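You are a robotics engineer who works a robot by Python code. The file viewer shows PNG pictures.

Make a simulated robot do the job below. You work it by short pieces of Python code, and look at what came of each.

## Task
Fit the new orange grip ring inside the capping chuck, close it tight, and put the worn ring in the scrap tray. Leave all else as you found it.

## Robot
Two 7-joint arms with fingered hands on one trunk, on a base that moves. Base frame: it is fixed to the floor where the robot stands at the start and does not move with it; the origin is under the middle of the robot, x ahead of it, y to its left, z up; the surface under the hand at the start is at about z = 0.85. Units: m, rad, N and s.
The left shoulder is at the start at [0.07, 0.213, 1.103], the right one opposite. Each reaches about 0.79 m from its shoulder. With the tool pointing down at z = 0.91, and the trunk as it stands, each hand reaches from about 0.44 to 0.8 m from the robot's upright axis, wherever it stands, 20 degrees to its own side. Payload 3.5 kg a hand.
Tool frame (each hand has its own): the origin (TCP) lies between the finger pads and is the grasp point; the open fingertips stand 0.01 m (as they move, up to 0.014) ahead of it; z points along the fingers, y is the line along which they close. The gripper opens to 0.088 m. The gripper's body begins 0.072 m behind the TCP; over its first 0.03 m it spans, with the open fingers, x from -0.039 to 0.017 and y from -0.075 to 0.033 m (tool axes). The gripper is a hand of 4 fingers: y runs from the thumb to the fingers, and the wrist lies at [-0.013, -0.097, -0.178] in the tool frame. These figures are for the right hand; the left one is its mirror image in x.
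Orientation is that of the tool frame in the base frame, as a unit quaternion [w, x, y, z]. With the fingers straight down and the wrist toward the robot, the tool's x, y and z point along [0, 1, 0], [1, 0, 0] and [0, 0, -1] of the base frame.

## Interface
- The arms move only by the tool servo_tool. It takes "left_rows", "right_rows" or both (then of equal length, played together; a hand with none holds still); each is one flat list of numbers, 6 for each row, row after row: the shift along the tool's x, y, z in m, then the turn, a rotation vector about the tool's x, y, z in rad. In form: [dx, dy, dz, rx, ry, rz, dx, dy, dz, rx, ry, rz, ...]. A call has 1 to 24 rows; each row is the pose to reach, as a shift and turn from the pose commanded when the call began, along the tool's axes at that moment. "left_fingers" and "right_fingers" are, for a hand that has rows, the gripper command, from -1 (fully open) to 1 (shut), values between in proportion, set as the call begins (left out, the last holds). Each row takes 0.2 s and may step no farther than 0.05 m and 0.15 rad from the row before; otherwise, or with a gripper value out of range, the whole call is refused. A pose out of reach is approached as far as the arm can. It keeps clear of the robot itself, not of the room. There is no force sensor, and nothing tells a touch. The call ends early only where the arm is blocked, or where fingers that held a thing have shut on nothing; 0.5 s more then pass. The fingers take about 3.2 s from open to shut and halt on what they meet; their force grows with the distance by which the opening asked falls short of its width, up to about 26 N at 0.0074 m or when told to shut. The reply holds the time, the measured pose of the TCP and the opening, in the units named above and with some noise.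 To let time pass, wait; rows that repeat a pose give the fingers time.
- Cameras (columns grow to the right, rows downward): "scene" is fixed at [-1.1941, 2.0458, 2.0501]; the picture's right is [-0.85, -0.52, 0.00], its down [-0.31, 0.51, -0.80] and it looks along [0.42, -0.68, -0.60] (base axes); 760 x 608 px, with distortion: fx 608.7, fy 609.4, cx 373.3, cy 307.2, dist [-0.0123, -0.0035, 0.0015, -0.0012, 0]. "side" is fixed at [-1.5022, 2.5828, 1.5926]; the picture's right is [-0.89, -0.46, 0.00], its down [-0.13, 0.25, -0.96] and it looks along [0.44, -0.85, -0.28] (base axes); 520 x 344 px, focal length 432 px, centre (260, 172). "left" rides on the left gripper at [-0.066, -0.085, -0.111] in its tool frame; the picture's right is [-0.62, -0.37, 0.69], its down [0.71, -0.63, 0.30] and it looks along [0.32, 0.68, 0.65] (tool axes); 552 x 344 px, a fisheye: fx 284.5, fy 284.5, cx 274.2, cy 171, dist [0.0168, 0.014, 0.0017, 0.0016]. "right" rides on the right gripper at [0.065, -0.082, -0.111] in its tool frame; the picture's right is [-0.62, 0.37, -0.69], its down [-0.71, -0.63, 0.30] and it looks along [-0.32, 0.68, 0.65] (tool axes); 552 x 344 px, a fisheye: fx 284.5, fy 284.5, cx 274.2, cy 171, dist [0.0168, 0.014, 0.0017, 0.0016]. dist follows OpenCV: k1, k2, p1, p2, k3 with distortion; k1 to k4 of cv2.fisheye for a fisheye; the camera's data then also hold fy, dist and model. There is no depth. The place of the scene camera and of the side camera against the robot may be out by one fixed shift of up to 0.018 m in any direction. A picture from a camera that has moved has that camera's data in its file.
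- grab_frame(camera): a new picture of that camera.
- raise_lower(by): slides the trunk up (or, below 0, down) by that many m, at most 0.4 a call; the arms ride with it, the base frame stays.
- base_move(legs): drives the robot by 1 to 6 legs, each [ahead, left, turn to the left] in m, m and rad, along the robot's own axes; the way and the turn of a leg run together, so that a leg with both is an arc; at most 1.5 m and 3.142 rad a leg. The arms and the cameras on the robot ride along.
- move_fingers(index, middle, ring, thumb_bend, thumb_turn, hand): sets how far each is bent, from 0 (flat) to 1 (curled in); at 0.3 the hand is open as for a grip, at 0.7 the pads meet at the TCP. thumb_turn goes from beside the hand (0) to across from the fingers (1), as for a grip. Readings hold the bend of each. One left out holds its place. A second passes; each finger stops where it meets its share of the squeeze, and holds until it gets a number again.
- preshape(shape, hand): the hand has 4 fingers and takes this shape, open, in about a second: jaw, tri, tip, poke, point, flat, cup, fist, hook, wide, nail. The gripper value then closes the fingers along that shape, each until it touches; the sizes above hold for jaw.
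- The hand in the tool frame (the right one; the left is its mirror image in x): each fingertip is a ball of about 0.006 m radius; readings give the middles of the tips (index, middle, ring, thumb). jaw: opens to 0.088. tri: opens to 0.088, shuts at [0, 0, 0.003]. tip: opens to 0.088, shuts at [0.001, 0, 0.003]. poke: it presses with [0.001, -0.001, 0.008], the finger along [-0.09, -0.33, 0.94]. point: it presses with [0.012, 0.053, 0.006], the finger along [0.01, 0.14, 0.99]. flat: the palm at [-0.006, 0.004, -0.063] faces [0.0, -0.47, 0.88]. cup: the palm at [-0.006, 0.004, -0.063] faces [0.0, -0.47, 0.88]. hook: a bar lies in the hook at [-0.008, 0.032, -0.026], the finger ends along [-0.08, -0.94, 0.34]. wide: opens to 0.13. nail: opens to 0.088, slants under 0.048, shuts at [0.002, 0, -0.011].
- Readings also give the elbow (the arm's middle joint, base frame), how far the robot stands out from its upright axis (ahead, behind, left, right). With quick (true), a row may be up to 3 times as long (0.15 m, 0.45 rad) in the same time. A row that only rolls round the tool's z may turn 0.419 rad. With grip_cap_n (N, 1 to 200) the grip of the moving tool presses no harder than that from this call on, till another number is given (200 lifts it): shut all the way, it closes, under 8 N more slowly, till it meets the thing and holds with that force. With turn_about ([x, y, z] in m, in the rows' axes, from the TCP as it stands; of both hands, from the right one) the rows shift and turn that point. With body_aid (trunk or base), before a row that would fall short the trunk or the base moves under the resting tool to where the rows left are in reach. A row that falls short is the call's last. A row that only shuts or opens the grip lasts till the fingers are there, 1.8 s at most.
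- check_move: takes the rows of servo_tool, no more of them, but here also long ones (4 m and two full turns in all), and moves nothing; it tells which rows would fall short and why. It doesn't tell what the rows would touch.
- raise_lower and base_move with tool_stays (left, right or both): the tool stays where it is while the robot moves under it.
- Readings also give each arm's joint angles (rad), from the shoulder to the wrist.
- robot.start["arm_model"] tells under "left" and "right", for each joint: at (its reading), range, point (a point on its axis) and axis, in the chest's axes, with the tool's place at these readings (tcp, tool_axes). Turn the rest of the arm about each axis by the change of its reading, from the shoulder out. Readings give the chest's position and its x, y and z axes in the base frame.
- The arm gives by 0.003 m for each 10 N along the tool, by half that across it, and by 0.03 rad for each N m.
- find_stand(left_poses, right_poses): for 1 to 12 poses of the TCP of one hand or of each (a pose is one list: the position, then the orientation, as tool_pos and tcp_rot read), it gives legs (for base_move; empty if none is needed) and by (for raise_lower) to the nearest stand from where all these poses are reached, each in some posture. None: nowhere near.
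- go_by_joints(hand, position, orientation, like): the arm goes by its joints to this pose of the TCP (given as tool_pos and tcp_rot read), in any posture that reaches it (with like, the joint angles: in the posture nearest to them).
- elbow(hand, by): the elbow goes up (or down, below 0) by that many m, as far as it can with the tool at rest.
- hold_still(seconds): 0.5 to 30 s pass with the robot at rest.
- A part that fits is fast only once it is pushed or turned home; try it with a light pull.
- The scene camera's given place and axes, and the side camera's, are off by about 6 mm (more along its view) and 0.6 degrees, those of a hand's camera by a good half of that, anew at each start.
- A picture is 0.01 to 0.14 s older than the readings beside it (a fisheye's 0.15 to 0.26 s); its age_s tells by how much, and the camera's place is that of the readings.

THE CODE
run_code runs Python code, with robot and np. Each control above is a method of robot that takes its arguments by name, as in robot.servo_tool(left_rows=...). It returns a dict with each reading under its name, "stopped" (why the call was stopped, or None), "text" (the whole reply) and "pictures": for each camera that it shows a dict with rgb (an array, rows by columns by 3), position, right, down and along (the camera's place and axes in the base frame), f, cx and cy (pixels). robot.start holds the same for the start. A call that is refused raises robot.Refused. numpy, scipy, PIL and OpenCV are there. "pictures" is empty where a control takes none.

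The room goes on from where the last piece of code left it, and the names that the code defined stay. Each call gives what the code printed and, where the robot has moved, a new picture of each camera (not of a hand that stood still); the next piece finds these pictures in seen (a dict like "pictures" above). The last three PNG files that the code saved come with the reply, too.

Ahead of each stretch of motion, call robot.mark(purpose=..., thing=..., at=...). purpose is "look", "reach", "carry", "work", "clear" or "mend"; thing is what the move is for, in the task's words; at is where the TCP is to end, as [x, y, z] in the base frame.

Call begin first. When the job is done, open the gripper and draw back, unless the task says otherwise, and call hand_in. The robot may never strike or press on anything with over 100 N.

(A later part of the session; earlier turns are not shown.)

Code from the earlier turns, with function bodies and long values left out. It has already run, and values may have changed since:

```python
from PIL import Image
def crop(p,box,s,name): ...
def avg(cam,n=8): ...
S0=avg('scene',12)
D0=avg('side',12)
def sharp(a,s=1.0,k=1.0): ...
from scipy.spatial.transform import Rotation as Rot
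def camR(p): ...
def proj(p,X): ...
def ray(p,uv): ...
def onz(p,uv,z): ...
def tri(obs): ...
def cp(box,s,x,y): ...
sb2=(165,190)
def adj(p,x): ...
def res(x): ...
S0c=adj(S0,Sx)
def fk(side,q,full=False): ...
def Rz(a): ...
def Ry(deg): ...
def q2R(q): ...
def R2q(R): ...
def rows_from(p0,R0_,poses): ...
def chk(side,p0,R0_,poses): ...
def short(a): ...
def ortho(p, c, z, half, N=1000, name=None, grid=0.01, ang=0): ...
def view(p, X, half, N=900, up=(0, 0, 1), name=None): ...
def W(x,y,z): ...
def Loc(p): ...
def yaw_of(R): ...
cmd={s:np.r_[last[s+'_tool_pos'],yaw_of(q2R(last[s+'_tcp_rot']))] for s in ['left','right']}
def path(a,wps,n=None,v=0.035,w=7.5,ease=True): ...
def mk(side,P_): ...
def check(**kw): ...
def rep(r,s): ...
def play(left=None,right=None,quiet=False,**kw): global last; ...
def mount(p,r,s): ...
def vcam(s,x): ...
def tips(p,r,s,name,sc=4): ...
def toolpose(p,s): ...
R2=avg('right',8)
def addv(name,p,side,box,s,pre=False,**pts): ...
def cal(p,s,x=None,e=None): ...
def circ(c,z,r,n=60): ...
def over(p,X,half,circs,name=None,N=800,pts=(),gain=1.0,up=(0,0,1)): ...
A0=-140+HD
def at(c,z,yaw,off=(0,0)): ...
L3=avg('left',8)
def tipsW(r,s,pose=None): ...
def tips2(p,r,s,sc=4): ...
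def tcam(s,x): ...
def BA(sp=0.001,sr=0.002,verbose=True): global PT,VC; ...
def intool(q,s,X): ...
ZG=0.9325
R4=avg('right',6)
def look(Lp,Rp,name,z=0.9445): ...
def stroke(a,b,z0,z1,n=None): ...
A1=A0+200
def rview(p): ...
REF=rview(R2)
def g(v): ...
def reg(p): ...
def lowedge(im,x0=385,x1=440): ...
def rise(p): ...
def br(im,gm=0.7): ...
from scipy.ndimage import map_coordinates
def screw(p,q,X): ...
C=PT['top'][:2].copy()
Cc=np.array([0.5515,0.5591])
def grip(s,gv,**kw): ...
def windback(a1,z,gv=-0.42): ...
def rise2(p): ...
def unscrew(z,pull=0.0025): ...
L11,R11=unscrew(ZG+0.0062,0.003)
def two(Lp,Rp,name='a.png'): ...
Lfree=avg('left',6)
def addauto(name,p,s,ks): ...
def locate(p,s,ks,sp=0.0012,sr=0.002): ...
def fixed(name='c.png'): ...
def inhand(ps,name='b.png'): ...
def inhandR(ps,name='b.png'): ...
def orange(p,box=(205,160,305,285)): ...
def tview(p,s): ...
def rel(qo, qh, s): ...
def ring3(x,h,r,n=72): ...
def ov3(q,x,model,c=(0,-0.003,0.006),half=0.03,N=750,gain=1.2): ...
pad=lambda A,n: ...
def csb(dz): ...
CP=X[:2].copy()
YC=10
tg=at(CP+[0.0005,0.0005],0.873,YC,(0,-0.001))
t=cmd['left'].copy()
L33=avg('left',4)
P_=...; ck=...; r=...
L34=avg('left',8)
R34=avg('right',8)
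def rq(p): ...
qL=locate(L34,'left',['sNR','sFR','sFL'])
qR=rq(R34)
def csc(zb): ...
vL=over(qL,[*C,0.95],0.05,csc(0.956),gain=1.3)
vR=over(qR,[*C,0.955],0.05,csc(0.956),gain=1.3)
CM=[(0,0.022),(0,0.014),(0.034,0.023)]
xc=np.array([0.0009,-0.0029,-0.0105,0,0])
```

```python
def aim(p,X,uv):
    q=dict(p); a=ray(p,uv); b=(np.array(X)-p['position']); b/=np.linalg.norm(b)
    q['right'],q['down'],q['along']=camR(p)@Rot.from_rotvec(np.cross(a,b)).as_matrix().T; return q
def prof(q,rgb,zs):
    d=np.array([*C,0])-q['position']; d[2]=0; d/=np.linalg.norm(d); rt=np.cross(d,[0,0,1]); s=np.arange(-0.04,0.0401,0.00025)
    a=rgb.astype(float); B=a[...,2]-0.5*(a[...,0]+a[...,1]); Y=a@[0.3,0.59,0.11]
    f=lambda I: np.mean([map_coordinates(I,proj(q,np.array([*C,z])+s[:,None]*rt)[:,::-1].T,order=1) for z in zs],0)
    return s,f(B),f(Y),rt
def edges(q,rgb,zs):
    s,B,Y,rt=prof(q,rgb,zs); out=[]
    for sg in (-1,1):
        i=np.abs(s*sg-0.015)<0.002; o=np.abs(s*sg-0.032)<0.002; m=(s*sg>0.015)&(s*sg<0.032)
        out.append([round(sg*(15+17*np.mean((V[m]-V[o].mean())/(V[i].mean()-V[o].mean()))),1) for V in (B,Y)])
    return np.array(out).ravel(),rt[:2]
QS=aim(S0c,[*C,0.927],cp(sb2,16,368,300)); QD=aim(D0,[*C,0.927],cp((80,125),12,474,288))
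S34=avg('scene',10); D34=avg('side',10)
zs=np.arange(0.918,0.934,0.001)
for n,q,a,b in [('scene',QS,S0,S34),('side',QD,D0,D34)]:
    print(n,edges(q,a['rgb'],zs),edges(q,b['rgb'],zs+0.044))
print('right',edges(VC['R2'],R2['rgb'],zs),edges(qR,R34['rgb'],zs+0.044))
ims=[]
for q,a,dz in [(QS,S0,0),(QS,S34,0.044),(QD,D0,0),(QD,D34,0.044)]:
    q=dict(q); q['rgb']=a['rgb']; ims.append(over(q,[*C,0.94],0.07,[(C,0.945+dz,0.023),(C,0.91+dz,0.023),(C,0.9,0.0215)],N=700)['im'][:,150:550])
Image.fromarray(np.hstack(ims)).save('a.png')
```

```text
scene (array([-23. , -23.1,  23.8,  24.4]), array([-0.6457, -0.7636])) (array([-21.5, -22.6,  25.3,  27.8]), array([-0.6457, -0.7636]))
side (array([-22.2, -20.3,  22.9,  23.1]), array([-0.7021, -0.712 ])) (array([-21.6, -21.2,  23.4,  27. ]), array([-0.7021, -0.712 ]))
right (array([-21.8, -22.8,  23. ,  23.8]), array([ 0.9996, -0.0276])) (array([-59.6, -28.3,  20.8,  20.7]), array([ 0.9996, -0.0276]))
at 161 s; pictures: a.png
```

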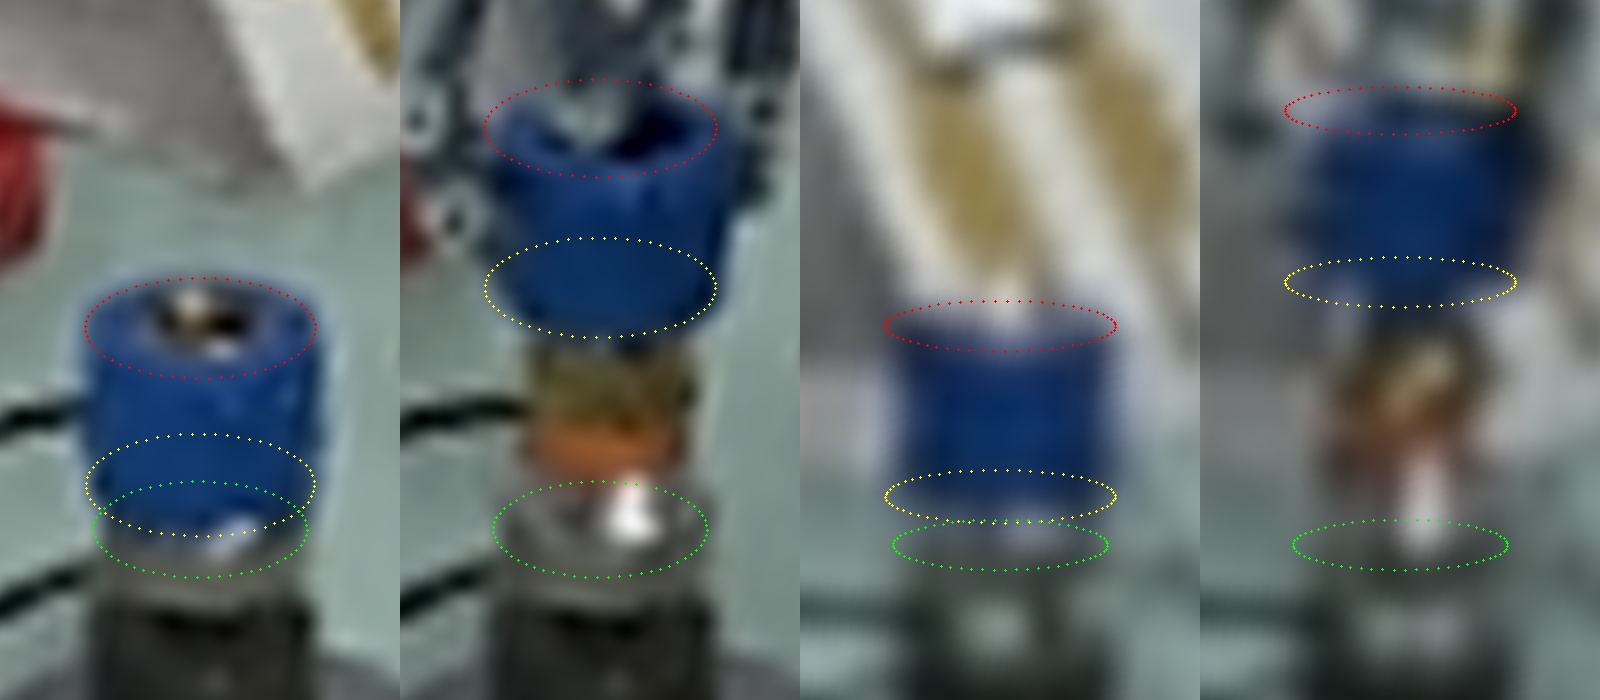

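```python
t=cmd['left'].copy()
r=play(left=np.array([t+[a*1e-3,0.0005,-d*1e-3,0] for a,d in [(0.8,3),(1,8),(1.2,14),(1.6,20),(2.1,25),(2.3,28),(2.3,29)]])); print(r['left_fingertips'])
def capcheck(dz,name='a.png'):
    Lp=avg('left',6); Rp=avg('right',6); Sp=avg('scene',8)
    qL=locate(Lp,'left',['sNR','sFR','sFL']); qR=rq(Rp); print('axis in tool',intool(qL,'left',[*C,0.9454+dz]),'rise',rise(Rp))
    print('right',edges(qR,Rp['rgb'],zs+dz)[0]-edges(VC['R2'],R2['rgb'],zs)[0],'scene',edges(QS,Sp['rgb'],zs+dz)[0]-edges(QS,S0['rgb'],zs)[0])
    cs=[(C,0.9454+dz,0.022),(C,0.9454+dz,0.014),(C,0.91+dz,0.023),(C,0.9205,0.018),(C,0.906,0.0215)]
    q=dict(QS); q['rgb']=Sp['rgb']
    Image.fromarray(np.hstack([over(q_,[*C,0.92+dz/2],0.05,cs,gain=1.3)['im'][:,130:670] for q_ in (qL,qR,q)])).save(name)
    return Lp,Rp
L35,R35=capcheck(0.0145)
Image.fromarray(np.hstack([ov3(tview(p,'left'),xc,CM,half=0.04,N=550)['im'] for p in (Lfree,L34,L35)])).save('b.png')
```

```text
left t 162.7 pos [0.5535 0.5611 0.9508] err mm [-0.8 -1.5  0.8] rot err(world) deg [0.06 0.34 0.  ] yaw 70.9 open 0.0316 stopped None
[[-0.0075, 0.0221, 0.0037], [0.0066, 0.0232, 0.0029], [0.0207, -0.0037, -0.0552], [0.0, -0.028, 0.0032]]
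locate [ 0.6 -1.2  6.9  0.3 -0.9  1.6] [ 0.9  0.3 -0.4 -0.7 -0.6  0.6]
axis in tool [ 0.0027 -0.0028 -0.0068] rise 18.13
right [-15.5  -3.3  -1.3  -2.1] scene [ 1.6 -1.4  0.   1.4]
at 163 s; pictures: scene, left, side, a.png, b.png
```

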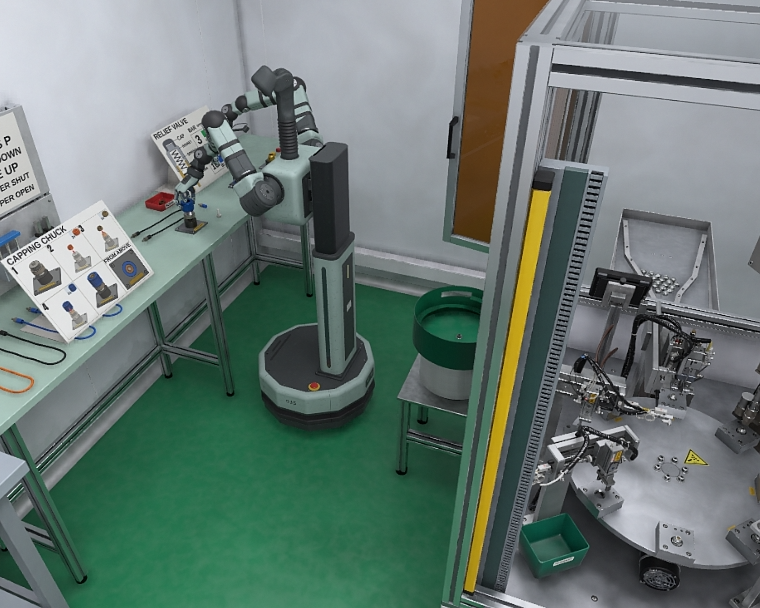

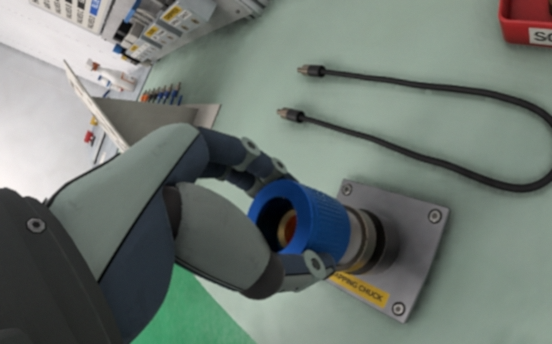

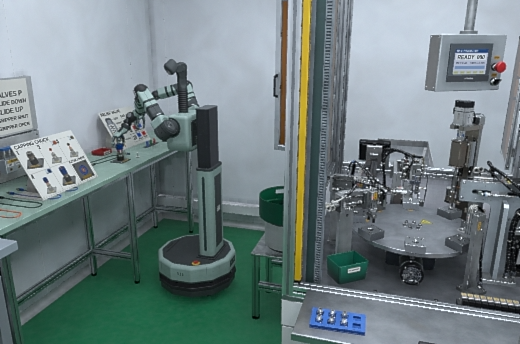

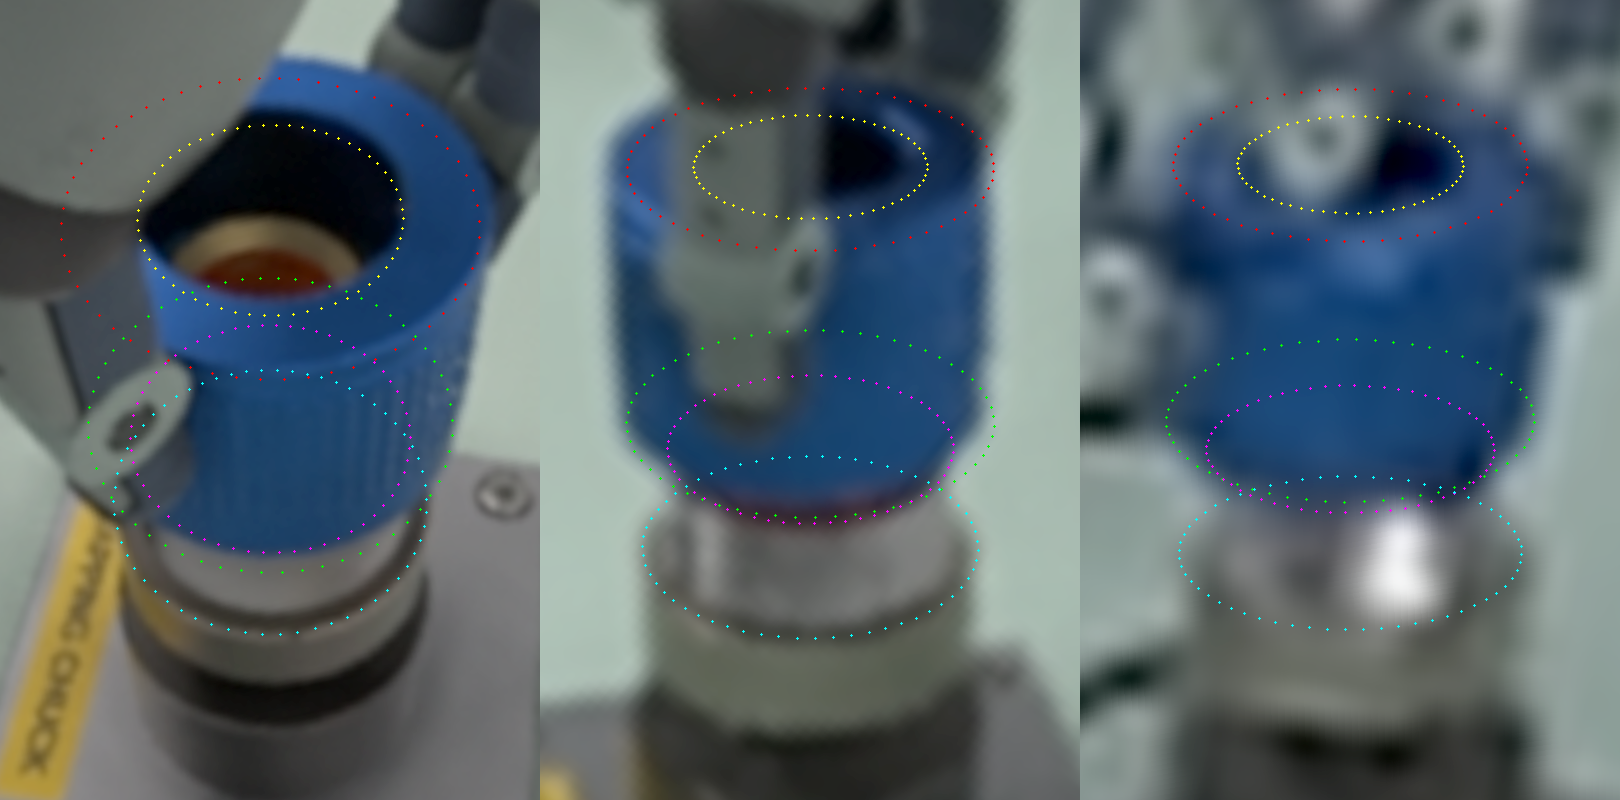

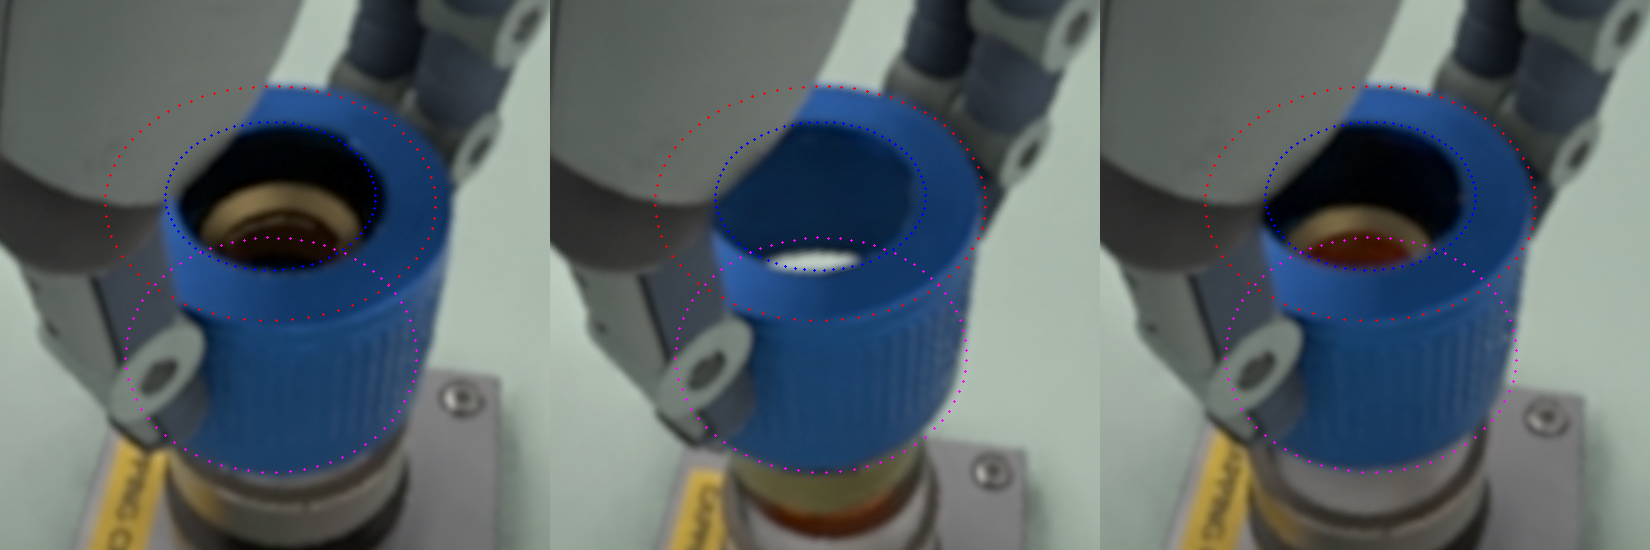

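```python
t=cmd['left'].copy()
r=play(left=np.array([t+[0.0013,-0.001,-d*1e-3,0] for d in (1,3,5,7,8.5,9.5)])); print(r['left_fingertips'])
L36,R36=capcheck(0.0075)
Image.fromarray(np.hstack([ov3(tview(p,'left'),xc,CM,half=0.04,N=550)['im'] for p in (L11,L35,L36)])).save('b.png')
```

```text
left t 164.2 pos [0.5561 0.5597 0.9435] err mm [ 0.5 -1.9  3. ] rot err(world) deg [0.06 0.34 0.  ] yaw 70.9 open 0.0313 stopped None
[[-0.0079, 0.0212, 0.0034], [0.0067, 0.022, 0.0031], [0.0216, -0.0029, -0.055], [0.0005, -0.0276, 0.0019]]
locate [ 0.7 -1.3  6.9  0.2 -0.6  1.1] [ 0.9  0.2 -0.4 -0.7 -0.6  0.6]
axis in tool [ 0.0044 -0.0017 -0.0089] rise 7.07
right [-9.5 -2.3 -0.3 -1.3] scene [ 1.8 -1.3 -0.2  2.2]
at 164 s; pictures: scene, left, side, a.png, b.png
```

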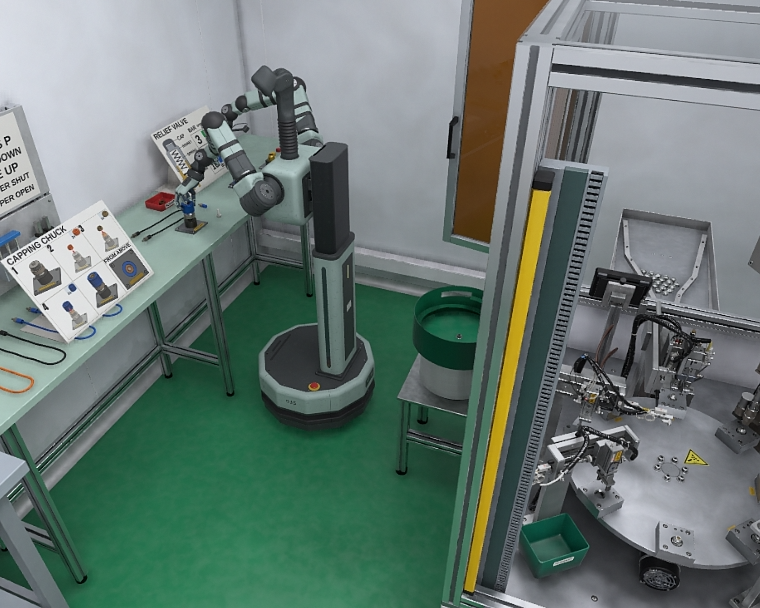

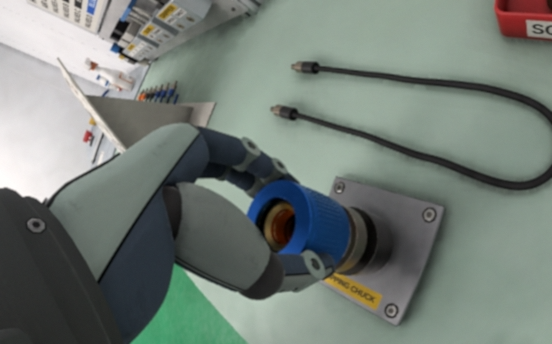

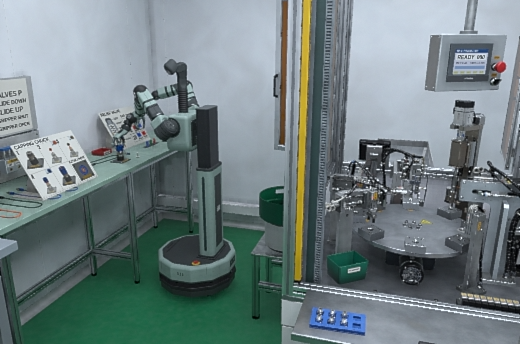

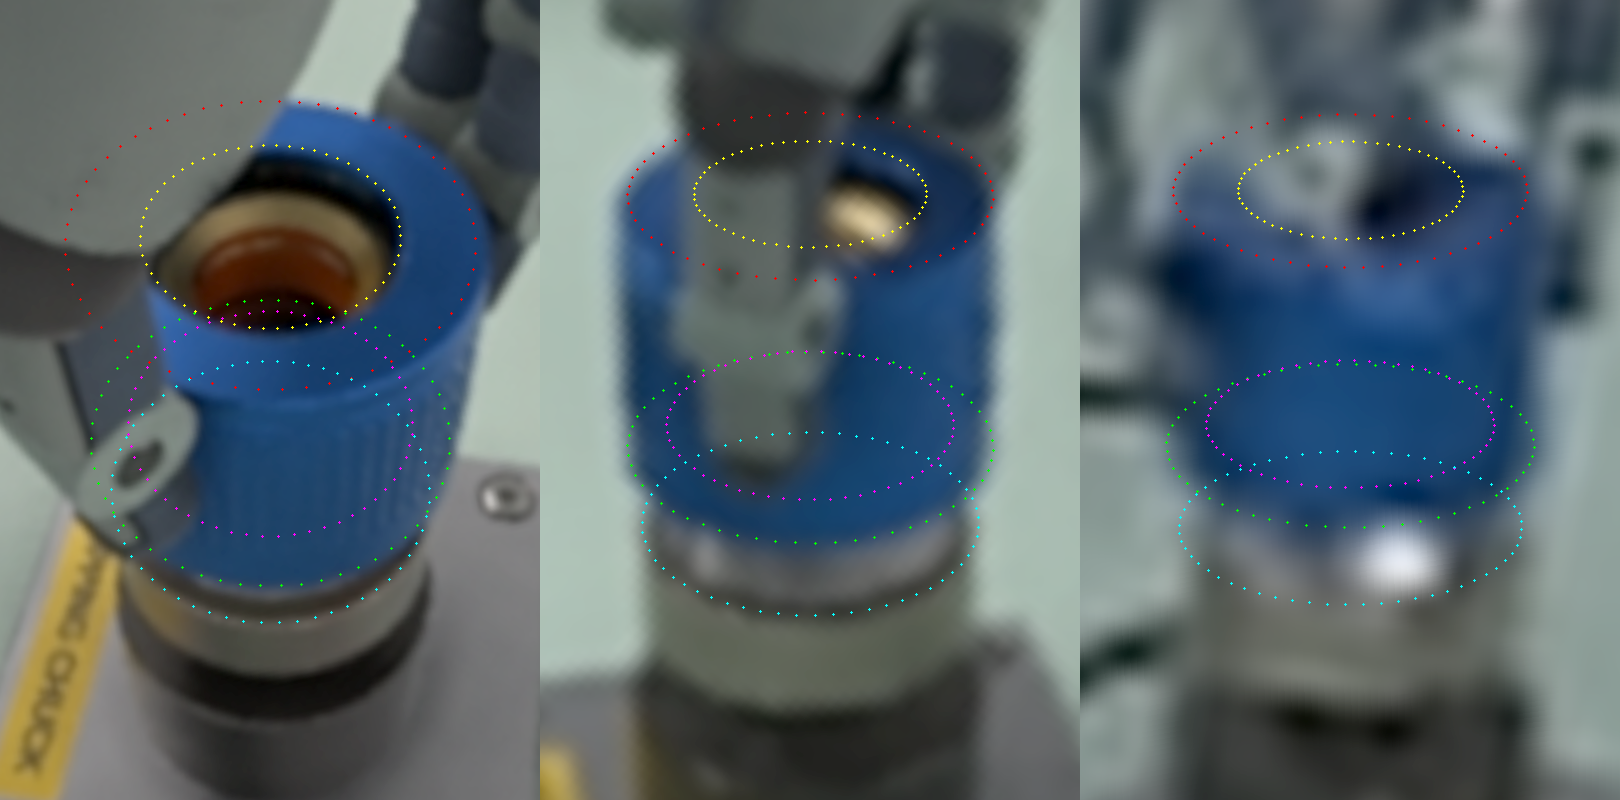

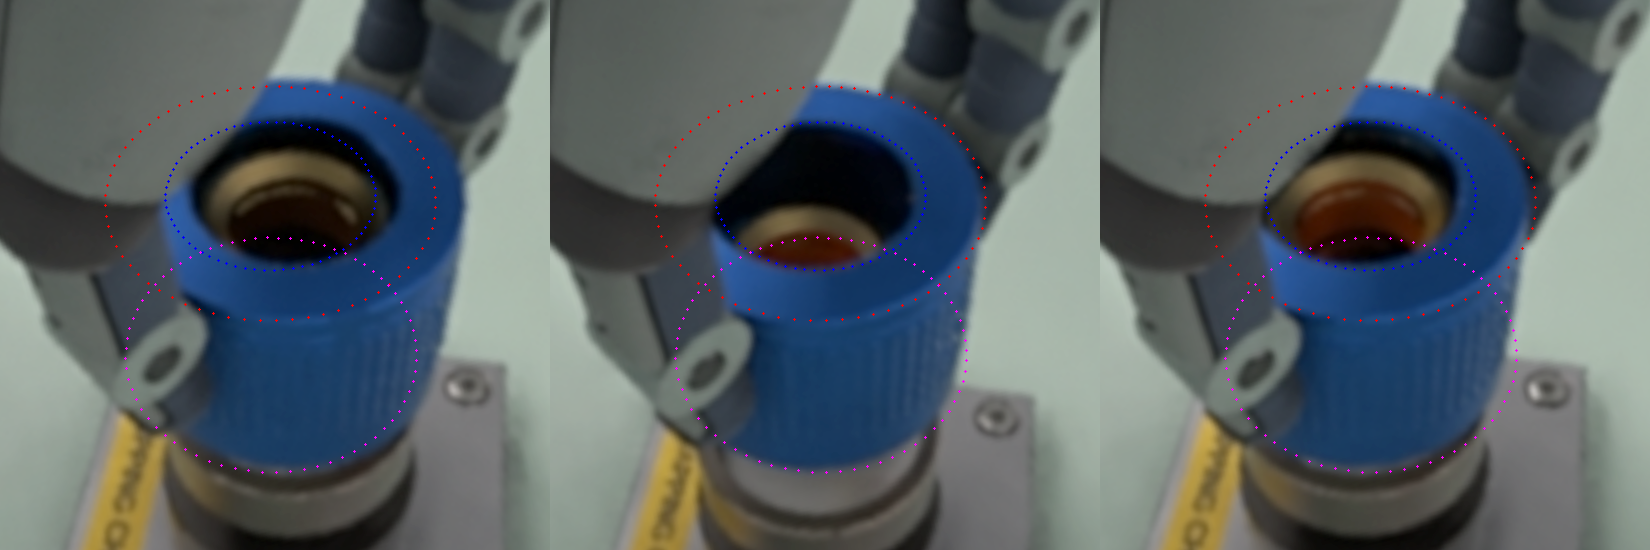

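```python
robot.mark(purpose='work',thing='blue cap of the capping chuck',at=[0.550,0.559,0.94])
t=cmd['left'].copy(); OFF=tuple((Ry(A1).T@np.r_[Cc-t[:2],0])[:2]); print(OFF)
P_=stroke(A1,A0,t[2]-0.0008,t[2]-0.0022); ck=check(left=P_); print(ck)
r=play(left=P_); print(r['left_fingertips'])
OFF=(0,0)
L37=avg('left',6); R37=avg('right',6); print('rise',rise(R37),rise2(R37)); two(L37,R37)
```

```text
(np.float64(0.0030853266520104315), np.float64(-0.003675057211540698))
['every row is in reach']
left t 169.3 pos [0.548  0.5585 0.9418] err mm [1.2 0.3 3.5] rot err(world) deg [-0.25 -0.03  0.21] yaw -129.1 open 0.0301 stopped None
[[-0.0084, 0.02, 0.003], [0.0069, 0.0224, 0.0036], [0.0216, -0.0029, -0.055], [-0.0012, -0.029, 0.0017]]
rise 6.08 [5.  5.6 6.  6.  6.2 6.2 6.1]
at 169 s; pictures: scene, left, side, a.png
```

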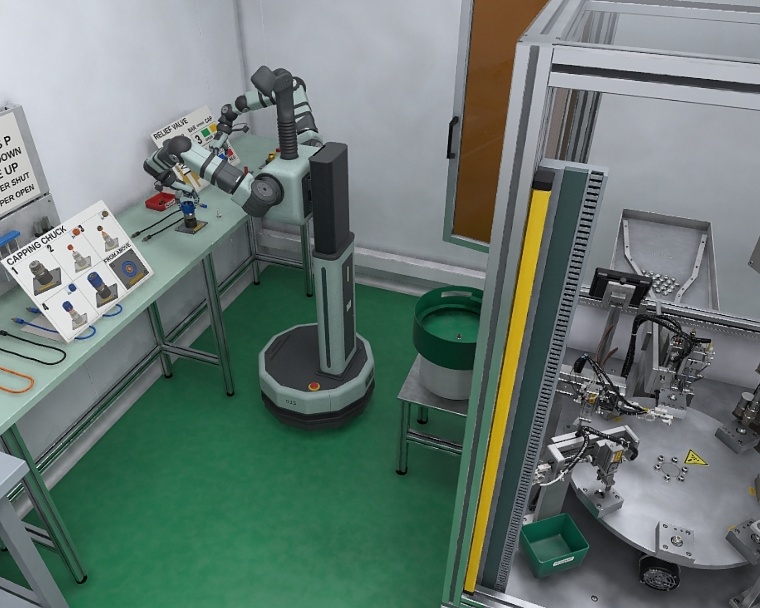

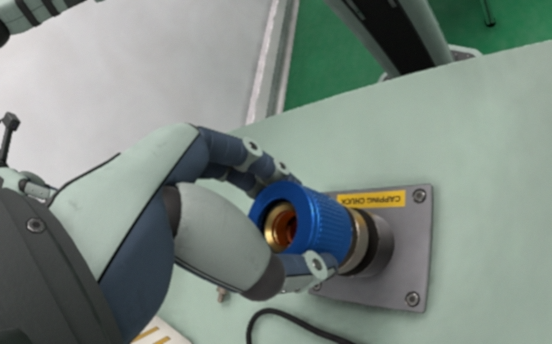

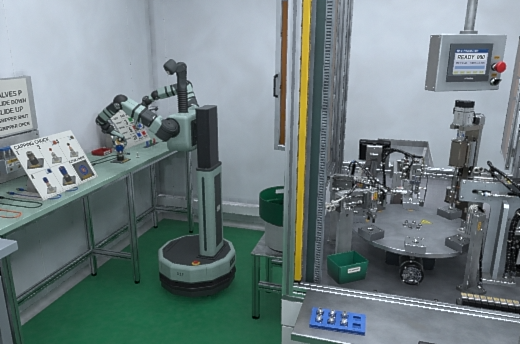

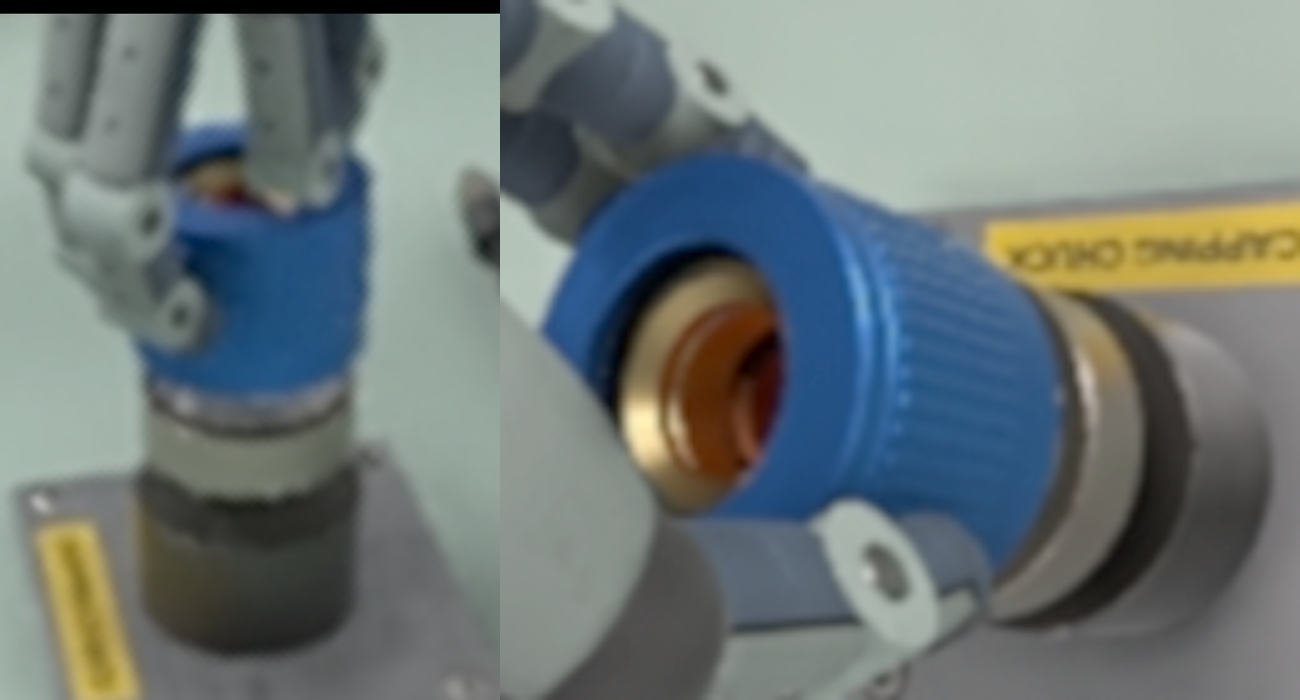

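```python
LOG=[]
def screw_on(h,ang=200):
    z=ZG+h*1e-3
    windback(A1,z); Rp=avg('right',4); L_a=avg('left',4); h0=rise(Rp); grip('left',1.0); L_b=avg('left',4)
    P_=stroke(A1,A1-ang,z-0.0003,z-0.0003-0.001*ang/200)
    ck=check(left=P_); assert ck==['every row is in reach'],ck
    r=play(left=P_); print('   tips',r['left_fingertips'])
    Lp=avg('left',4); Rp=avg('right',4); h1=rise(Rp); print('rise',h0,'->',h1,rise2(Rp)); two(Lp,Rp)
    LOG.append(dict(La=L_a,Lb=L_b,L=Lp,R=Rp,h0=h0,h1=h1,r=r)); return h0,h1
robot.mark(purpose='work',thing='blue cap of the capping chuck',at=[0.550,0.559,0.938])
h0,h1=screw_on(6.0)
if h0-h1>0.6: h0,h1=screw_on(h1)
```

```text
left t 173.4 pos [0.5505 0.5576 0.9399] err mm [-1.  -1.5  1.4] rot err(world) deg [-0.32  0.17  0.23] yaw 70.9 open 0.062 stopped None
left t 175.3 pos [0.5513 0.5578 0.9404] err mm [-0.2 -1.3  1.9] rot err(world) deg [-0.21  0.15 -0.11] yaw 70.9 open 0.0352 stopped None
   tips [[-0.0076, 0.0271, 0.0034], [0.008, 0.0267, 0.0035], [0.0205, -0.0064, -0.0511], [0.001, -0.024, 0.002]] [0.51, 0.51, 0.99, 0.58, 1.0]
left t 180.5 pos [0.5515 0.5602 0.9388] err mm [0.  1.1 1.6] rot err(world) deg [ 0.03 -0.25  0.21] yaw -129.1 open 0.0334 stopped None
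   tips [[-0.0079, 0.0255, 0.0025], [0.0067, 0.0264, 0.003], [0.0208, -0.0037, -0.055], [-0.0006, -0.0251, 0.0015]]
rise 6.41 -> 5.02 [2.7 3.4 4.5 4.7 5.2 5.4 5.1]
left t 184.6 pos [0.5516 0.5581 0.9381] err mm [ 0.1 -1.   0.6] rot err(world) deg [-0.23  0.04  0.23] yaw 70.9 open 0.0631 stopped None
left t 186.3 pos [0.5514 0.5574 0.9393] err mm [-0.1 -1.7  1.8] rot err(world) deg [-0.09  0.13 -0.11] yaw 70.9 open 0.0352 stopped None
   tips [[-0.0083, 0.0255, 0.0032], [0.0074, 0.0269, 0.0028], [0.0214, -0.0058, -0.0495], [-0.0005, -0.0242, 0.0034]] [0.51, 0.51, 0.98, 0.55, 1.0]
left t 191.7 pos [0.5511 0.5609 0.938 ] err mm [-0.4  1.8  1.8] rot err(world) deg [-0.18  0.18 -0.26] yaw -129.1 open 0.0334 stopped None
   tips [[-0.008, 0.0253, 0.0031], [0.0068, 0.0255, 0.0035], [0.0207, -0.0032, -0.0552], [-0.0013, -0.0254, 0.003]]
rise 5.66 -> 4.03 [1.7 3.  3.9 3.9 4.1 4.3 4.4]
at 192 s; pictures: scene, left, side, a.png
```

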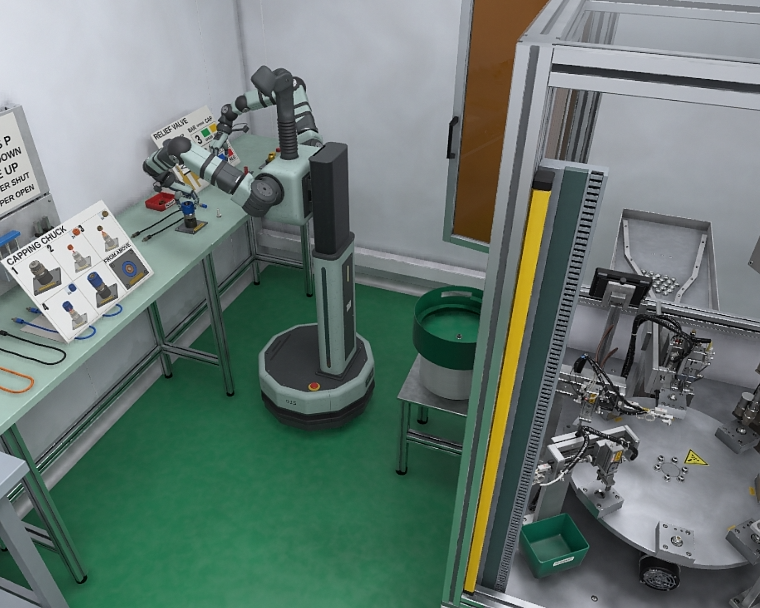

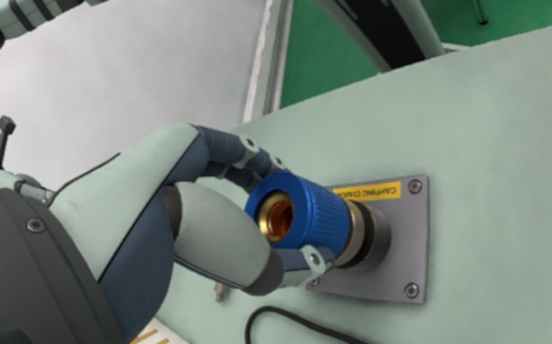

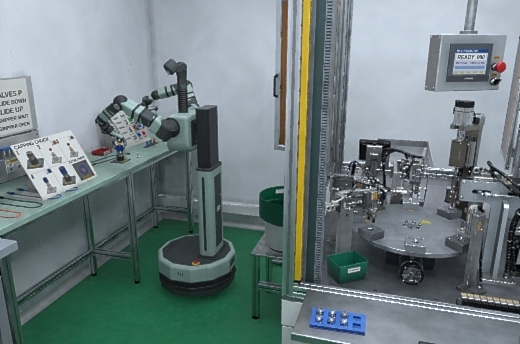

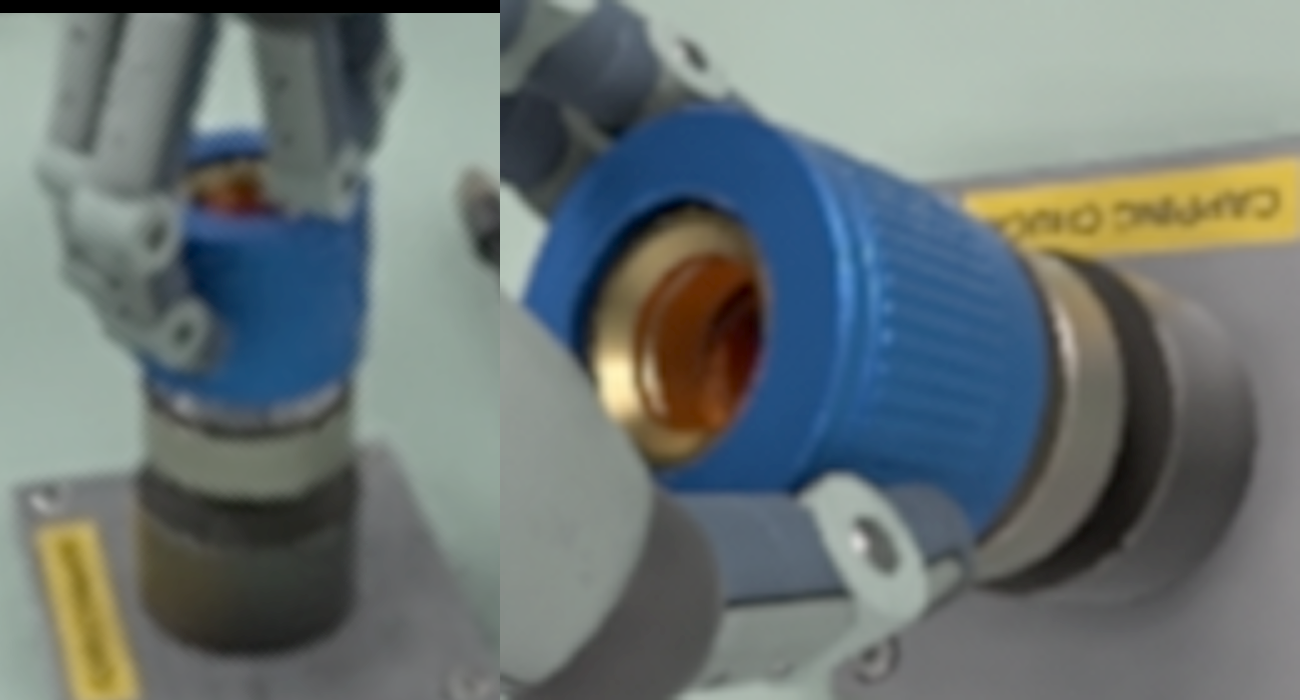

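```python
robot.mark(purpose='work',thing='blue cap of the capping chuck',at=[0.550,0.559,0.936])
hp=h1; h0,h1=screw_on(h1)
if hp-h1>0.6: h0,h1=screw_on(h1)
```

```text
left t 195.9 pos [0.5501 0.557  0.9379] err mm [-1.4 -2.1  1.4] rot err(world) deg [-0.07  0.25  0.11] yaw 70.9 open 0.0629 stopped None
left t 197.8 pos [0.5506 0.5573 0.9377] err mm [-0.9 -1.8  1.2] rot err(world) deg [-0.07  0.25  0.11] yaw 70.9 open 0.0355 stopped None
   tips [[-0.0081, 0.0254, 0.0031], [0.0083, 0.0271, 0.0032], [0.0208, -0.0057, -0.0514], [-0.0005, -0.0248, 0.0017]] [0.52, 0.51, 0.99, 0.55, 1.0]
left t 203.0 pos [0.5495 0.5603 0.9383] err mm [-2.   1.2  3.1] rot err(world) deg [-0.36  0.01 -0.04] yaw -129.1 open 0.0334 stopped None
   tips [[-0.0069, 0.0248, 0.0025], [0.0075, 0.0253, 0.0039], [0.0207, -0.0039, -0.0546], [-0.0018, -0.0265, 0.0026]]
rise 4.71 -> 3.35 [1.2 1.5 2.7 3.3 3.5 3.5 3.5]
left t 207.1 pos [0.5517 0.5575 0.9376] err mm [ 0.2 -1.6  1.8] rot err(world) deg [-0.07  0.25  0.11] yaw 70.9 open 0.0609 stopped None
left t 208.8 pos [0.5519 0.5576 0.9376] err mm [ 0.4 -1.5  1.8] rot err(world) deg [-0.06  0.36 -0.23] yaw 70.9 open 0.0348 stopped None
   tips [[-0.0069, 0.0265, 0.0031], [0.0081, 0.0274, 0.0023], [0.0212, -0.0057, -0.0511], [-0.0003, -0.0241, 0.0027]] [0.51, 0.51, 0.98, 0.57, 1.0]
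left t 214.2 pos [0.5514 0.56   0.9364] err mm [-0.1  0.9  1.9] rot err(world) deg [-0.07  0.15 -0.15] yaw -129.1 open 0.0333 stopped None
   tips [[-0.0079, 0.0262, 0.0043], [0.0077, 0.0263, 0.0033], [0.0208, -0.0031, -0.0549], [-0.0004, -0.0247, 0.0035]]
rise 3.66 -> 2.27 [0.2 1.2 2.3 2.3 2.2 2.7 2.9]
at 214 s; pictures: scene, side, a.png
```

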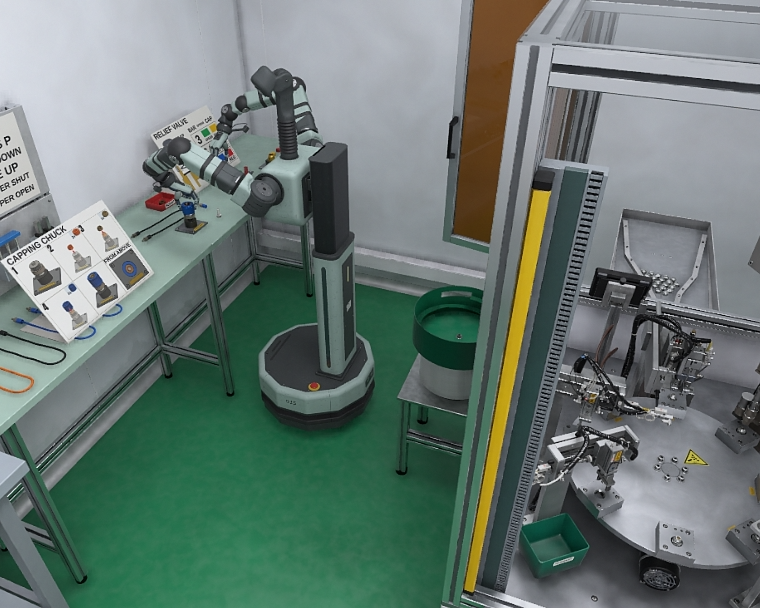

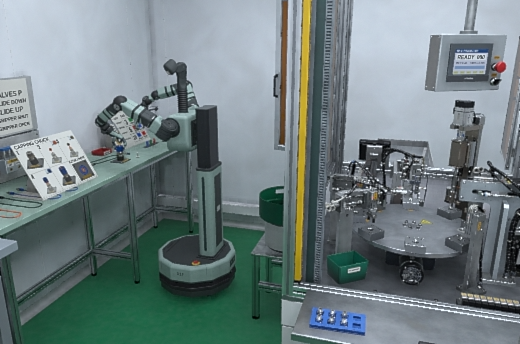

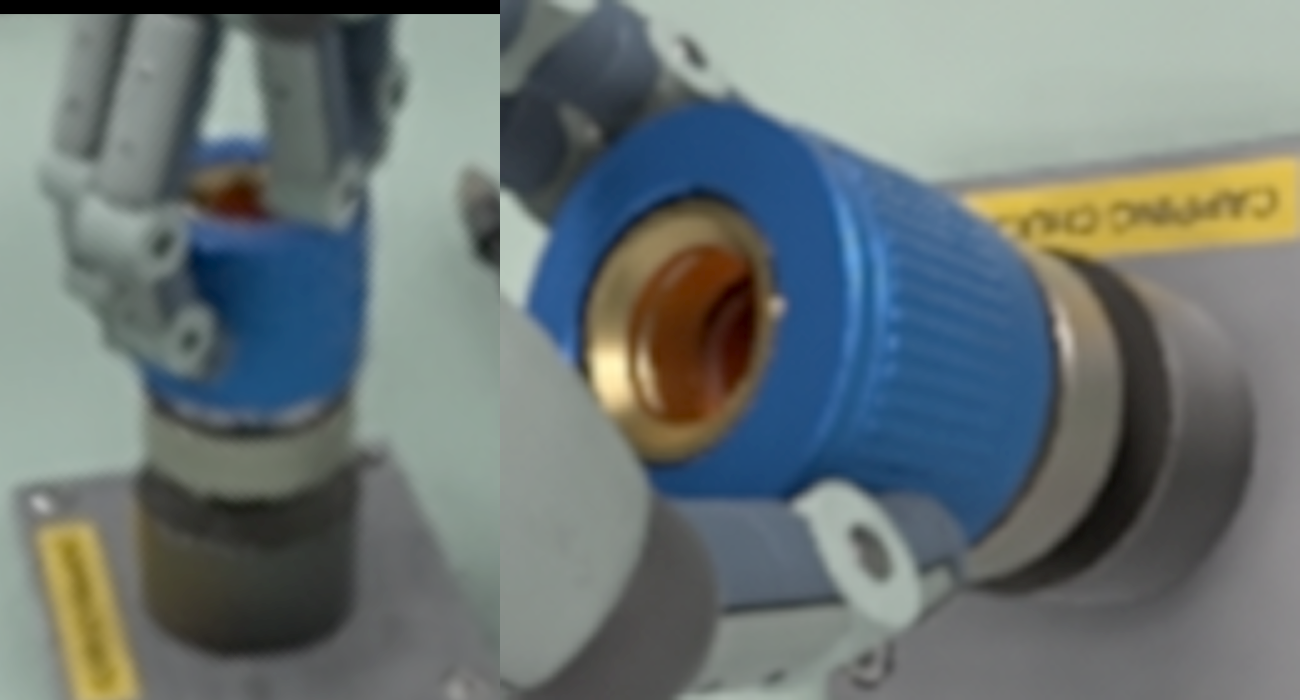

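```python
robot.mark(purpose='work',thing='blue cap of the capping chuck',at=[0.550,0.559,0.935])
h0,h1=screw_on(h1)
```

```text
left t 218.3 pos [0.5511 0.5573 0.9368] err mm [-0.4 -1.8  2. ] rot err(world) deg [0.13 0.09 0.36] yaw 70.9 open 0.0628 stopped None
left t 220.2 pos [0.5518 0.5584 0.9357] err mm [ 0.3 -0.7  0.9] rot err(world) deg [-0.09  0.13  0.11] yaw 70.9 open 0.0345 stopped None
   tips [[-0.0073, 0.026, 0.003], [0.0073, 0.0273, 0.0035], [0.0204, -0.0056, -0.0506], [0.0002, -0.0237, 0.0036]] [0.52, 0.51, 0.98, 0.55, 1.0]
left t 225.4 pos [0.5518 0.5601 0.9356] err mm [0.3 1.  2.1] rot err(world) deg [ 0.03 -0.25  0.21] yaw -129.1 open 0.0321 stopped None
   tips [[-0.0079, 0.0256, 0.0049], [0.0079, 0.0267, 0.0044], [0.0211, -0.0042, -0.0544], [-0.0025, -0.0251, 0.0023]]
rise 2.35 -> 1.71 [-1.5 -0.5  1.1  1.7  1.8  1.8  1.9]
at 225 s; pictures: scene, side, a.png
```

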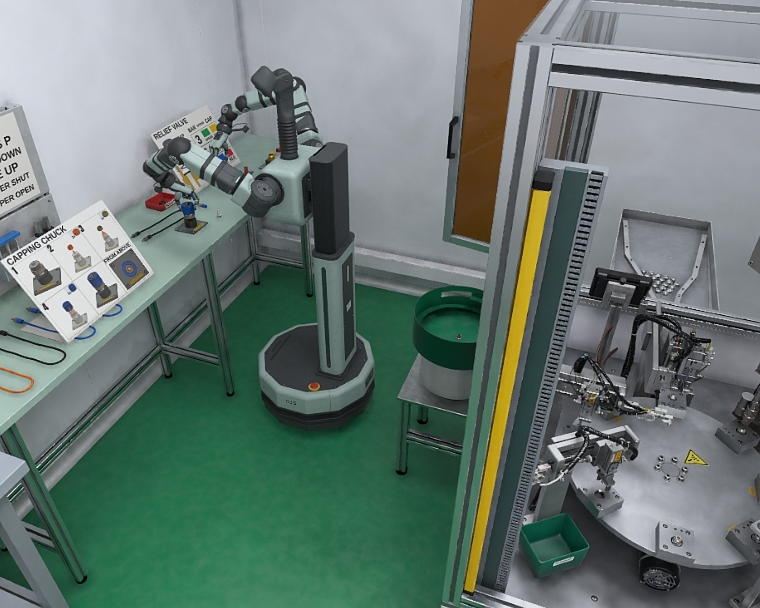

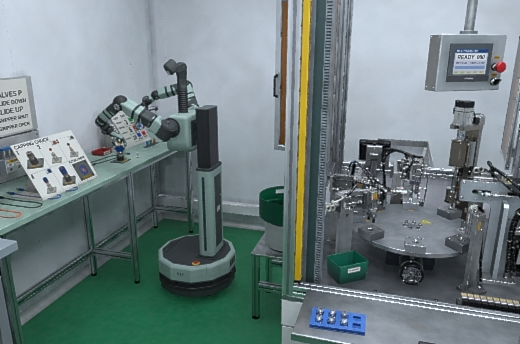

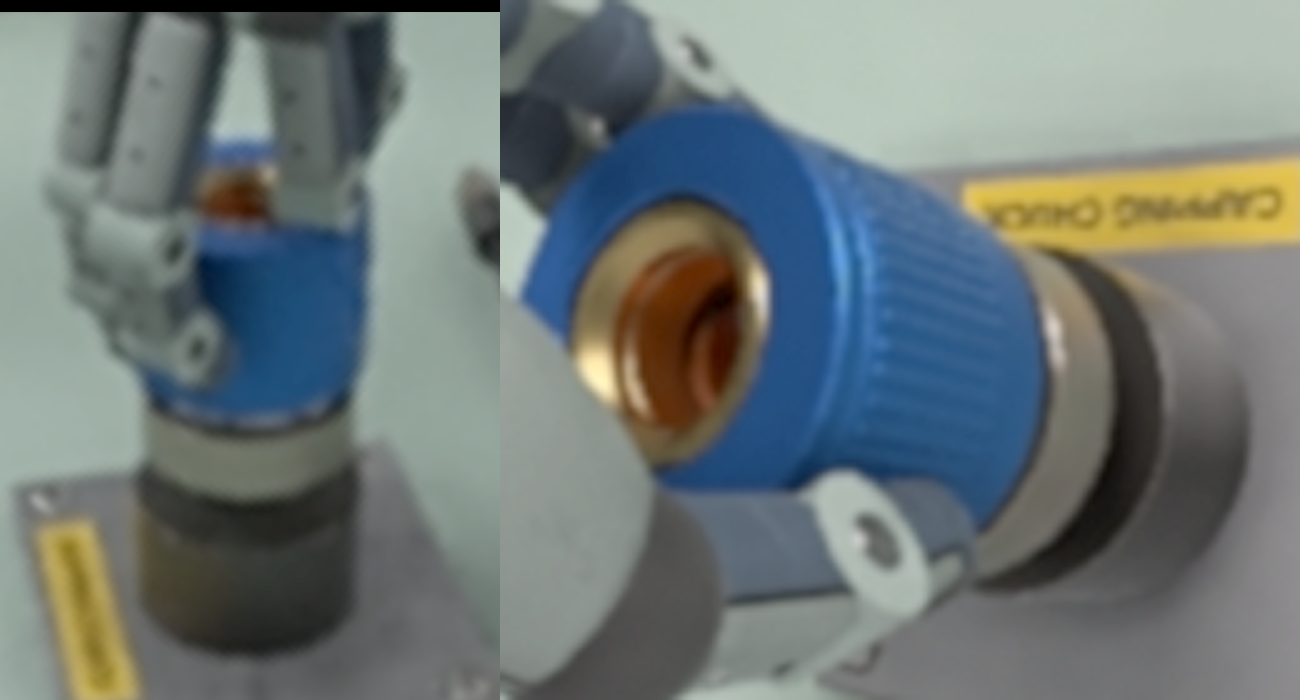

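```python
robot.mark(purpose='work',thing='blue cap of the capping chuck',at=[0.550,0.559,0.934])
h0,h1=screw_on(1.6)
Image.fromarray(br(np.hstack([reg(p)[0][100:550,250:550] for p in (R4,LOG[-3]['R'],LOG[-2]['R'],LOG[-1]['R'])]))).save('b.png')
```

```text
left t 229.5 pos [0.5507 0.5583 0.936 ] err mm [-0.8 -0.8  1.9] rot err(world) deg [-0.09  0.13  0.23] yaw 70.9 open 0.0624 stopped None
left t 231.4 pos [0.5515 0.5588 0.9348] err mm [ 0.  -0.3  0.7] rot err(world) deg [0.02 0.11 0.  ] yaw 70.9 open 0.0336 stopped None
   tips [[-0.0085, 0.0251, 0.004], [0.0061, 0.0256, 0.0024], [0.0215, -0.0067, -0.0511], [-0.0012, -0.025, 0.0032]] [0.52, 0.52, 0.99, 0.55, 1.0]
left t 236.7 pos [0.5508 0.561  0.9356] err mm [-0.7  1.9  2.8] rot err(world) deg [ 0.11 -0.04  0.21] yaw -129.1 open 0.0327 stopped None
   tips [[-0.0081, 0.0241, 0.0035], [0.0076, 0.0246, 0.0033], [0.0209, -0.0026, -0.0549], [0.0003, -0.0261, 0.0031]]
rise 1.47 -> 0.51 [-1.7 -0.4  0.4  0.4  0.6  0.4  0.3]
at 237 s; pictures: scene, side, a.png, b.png
```

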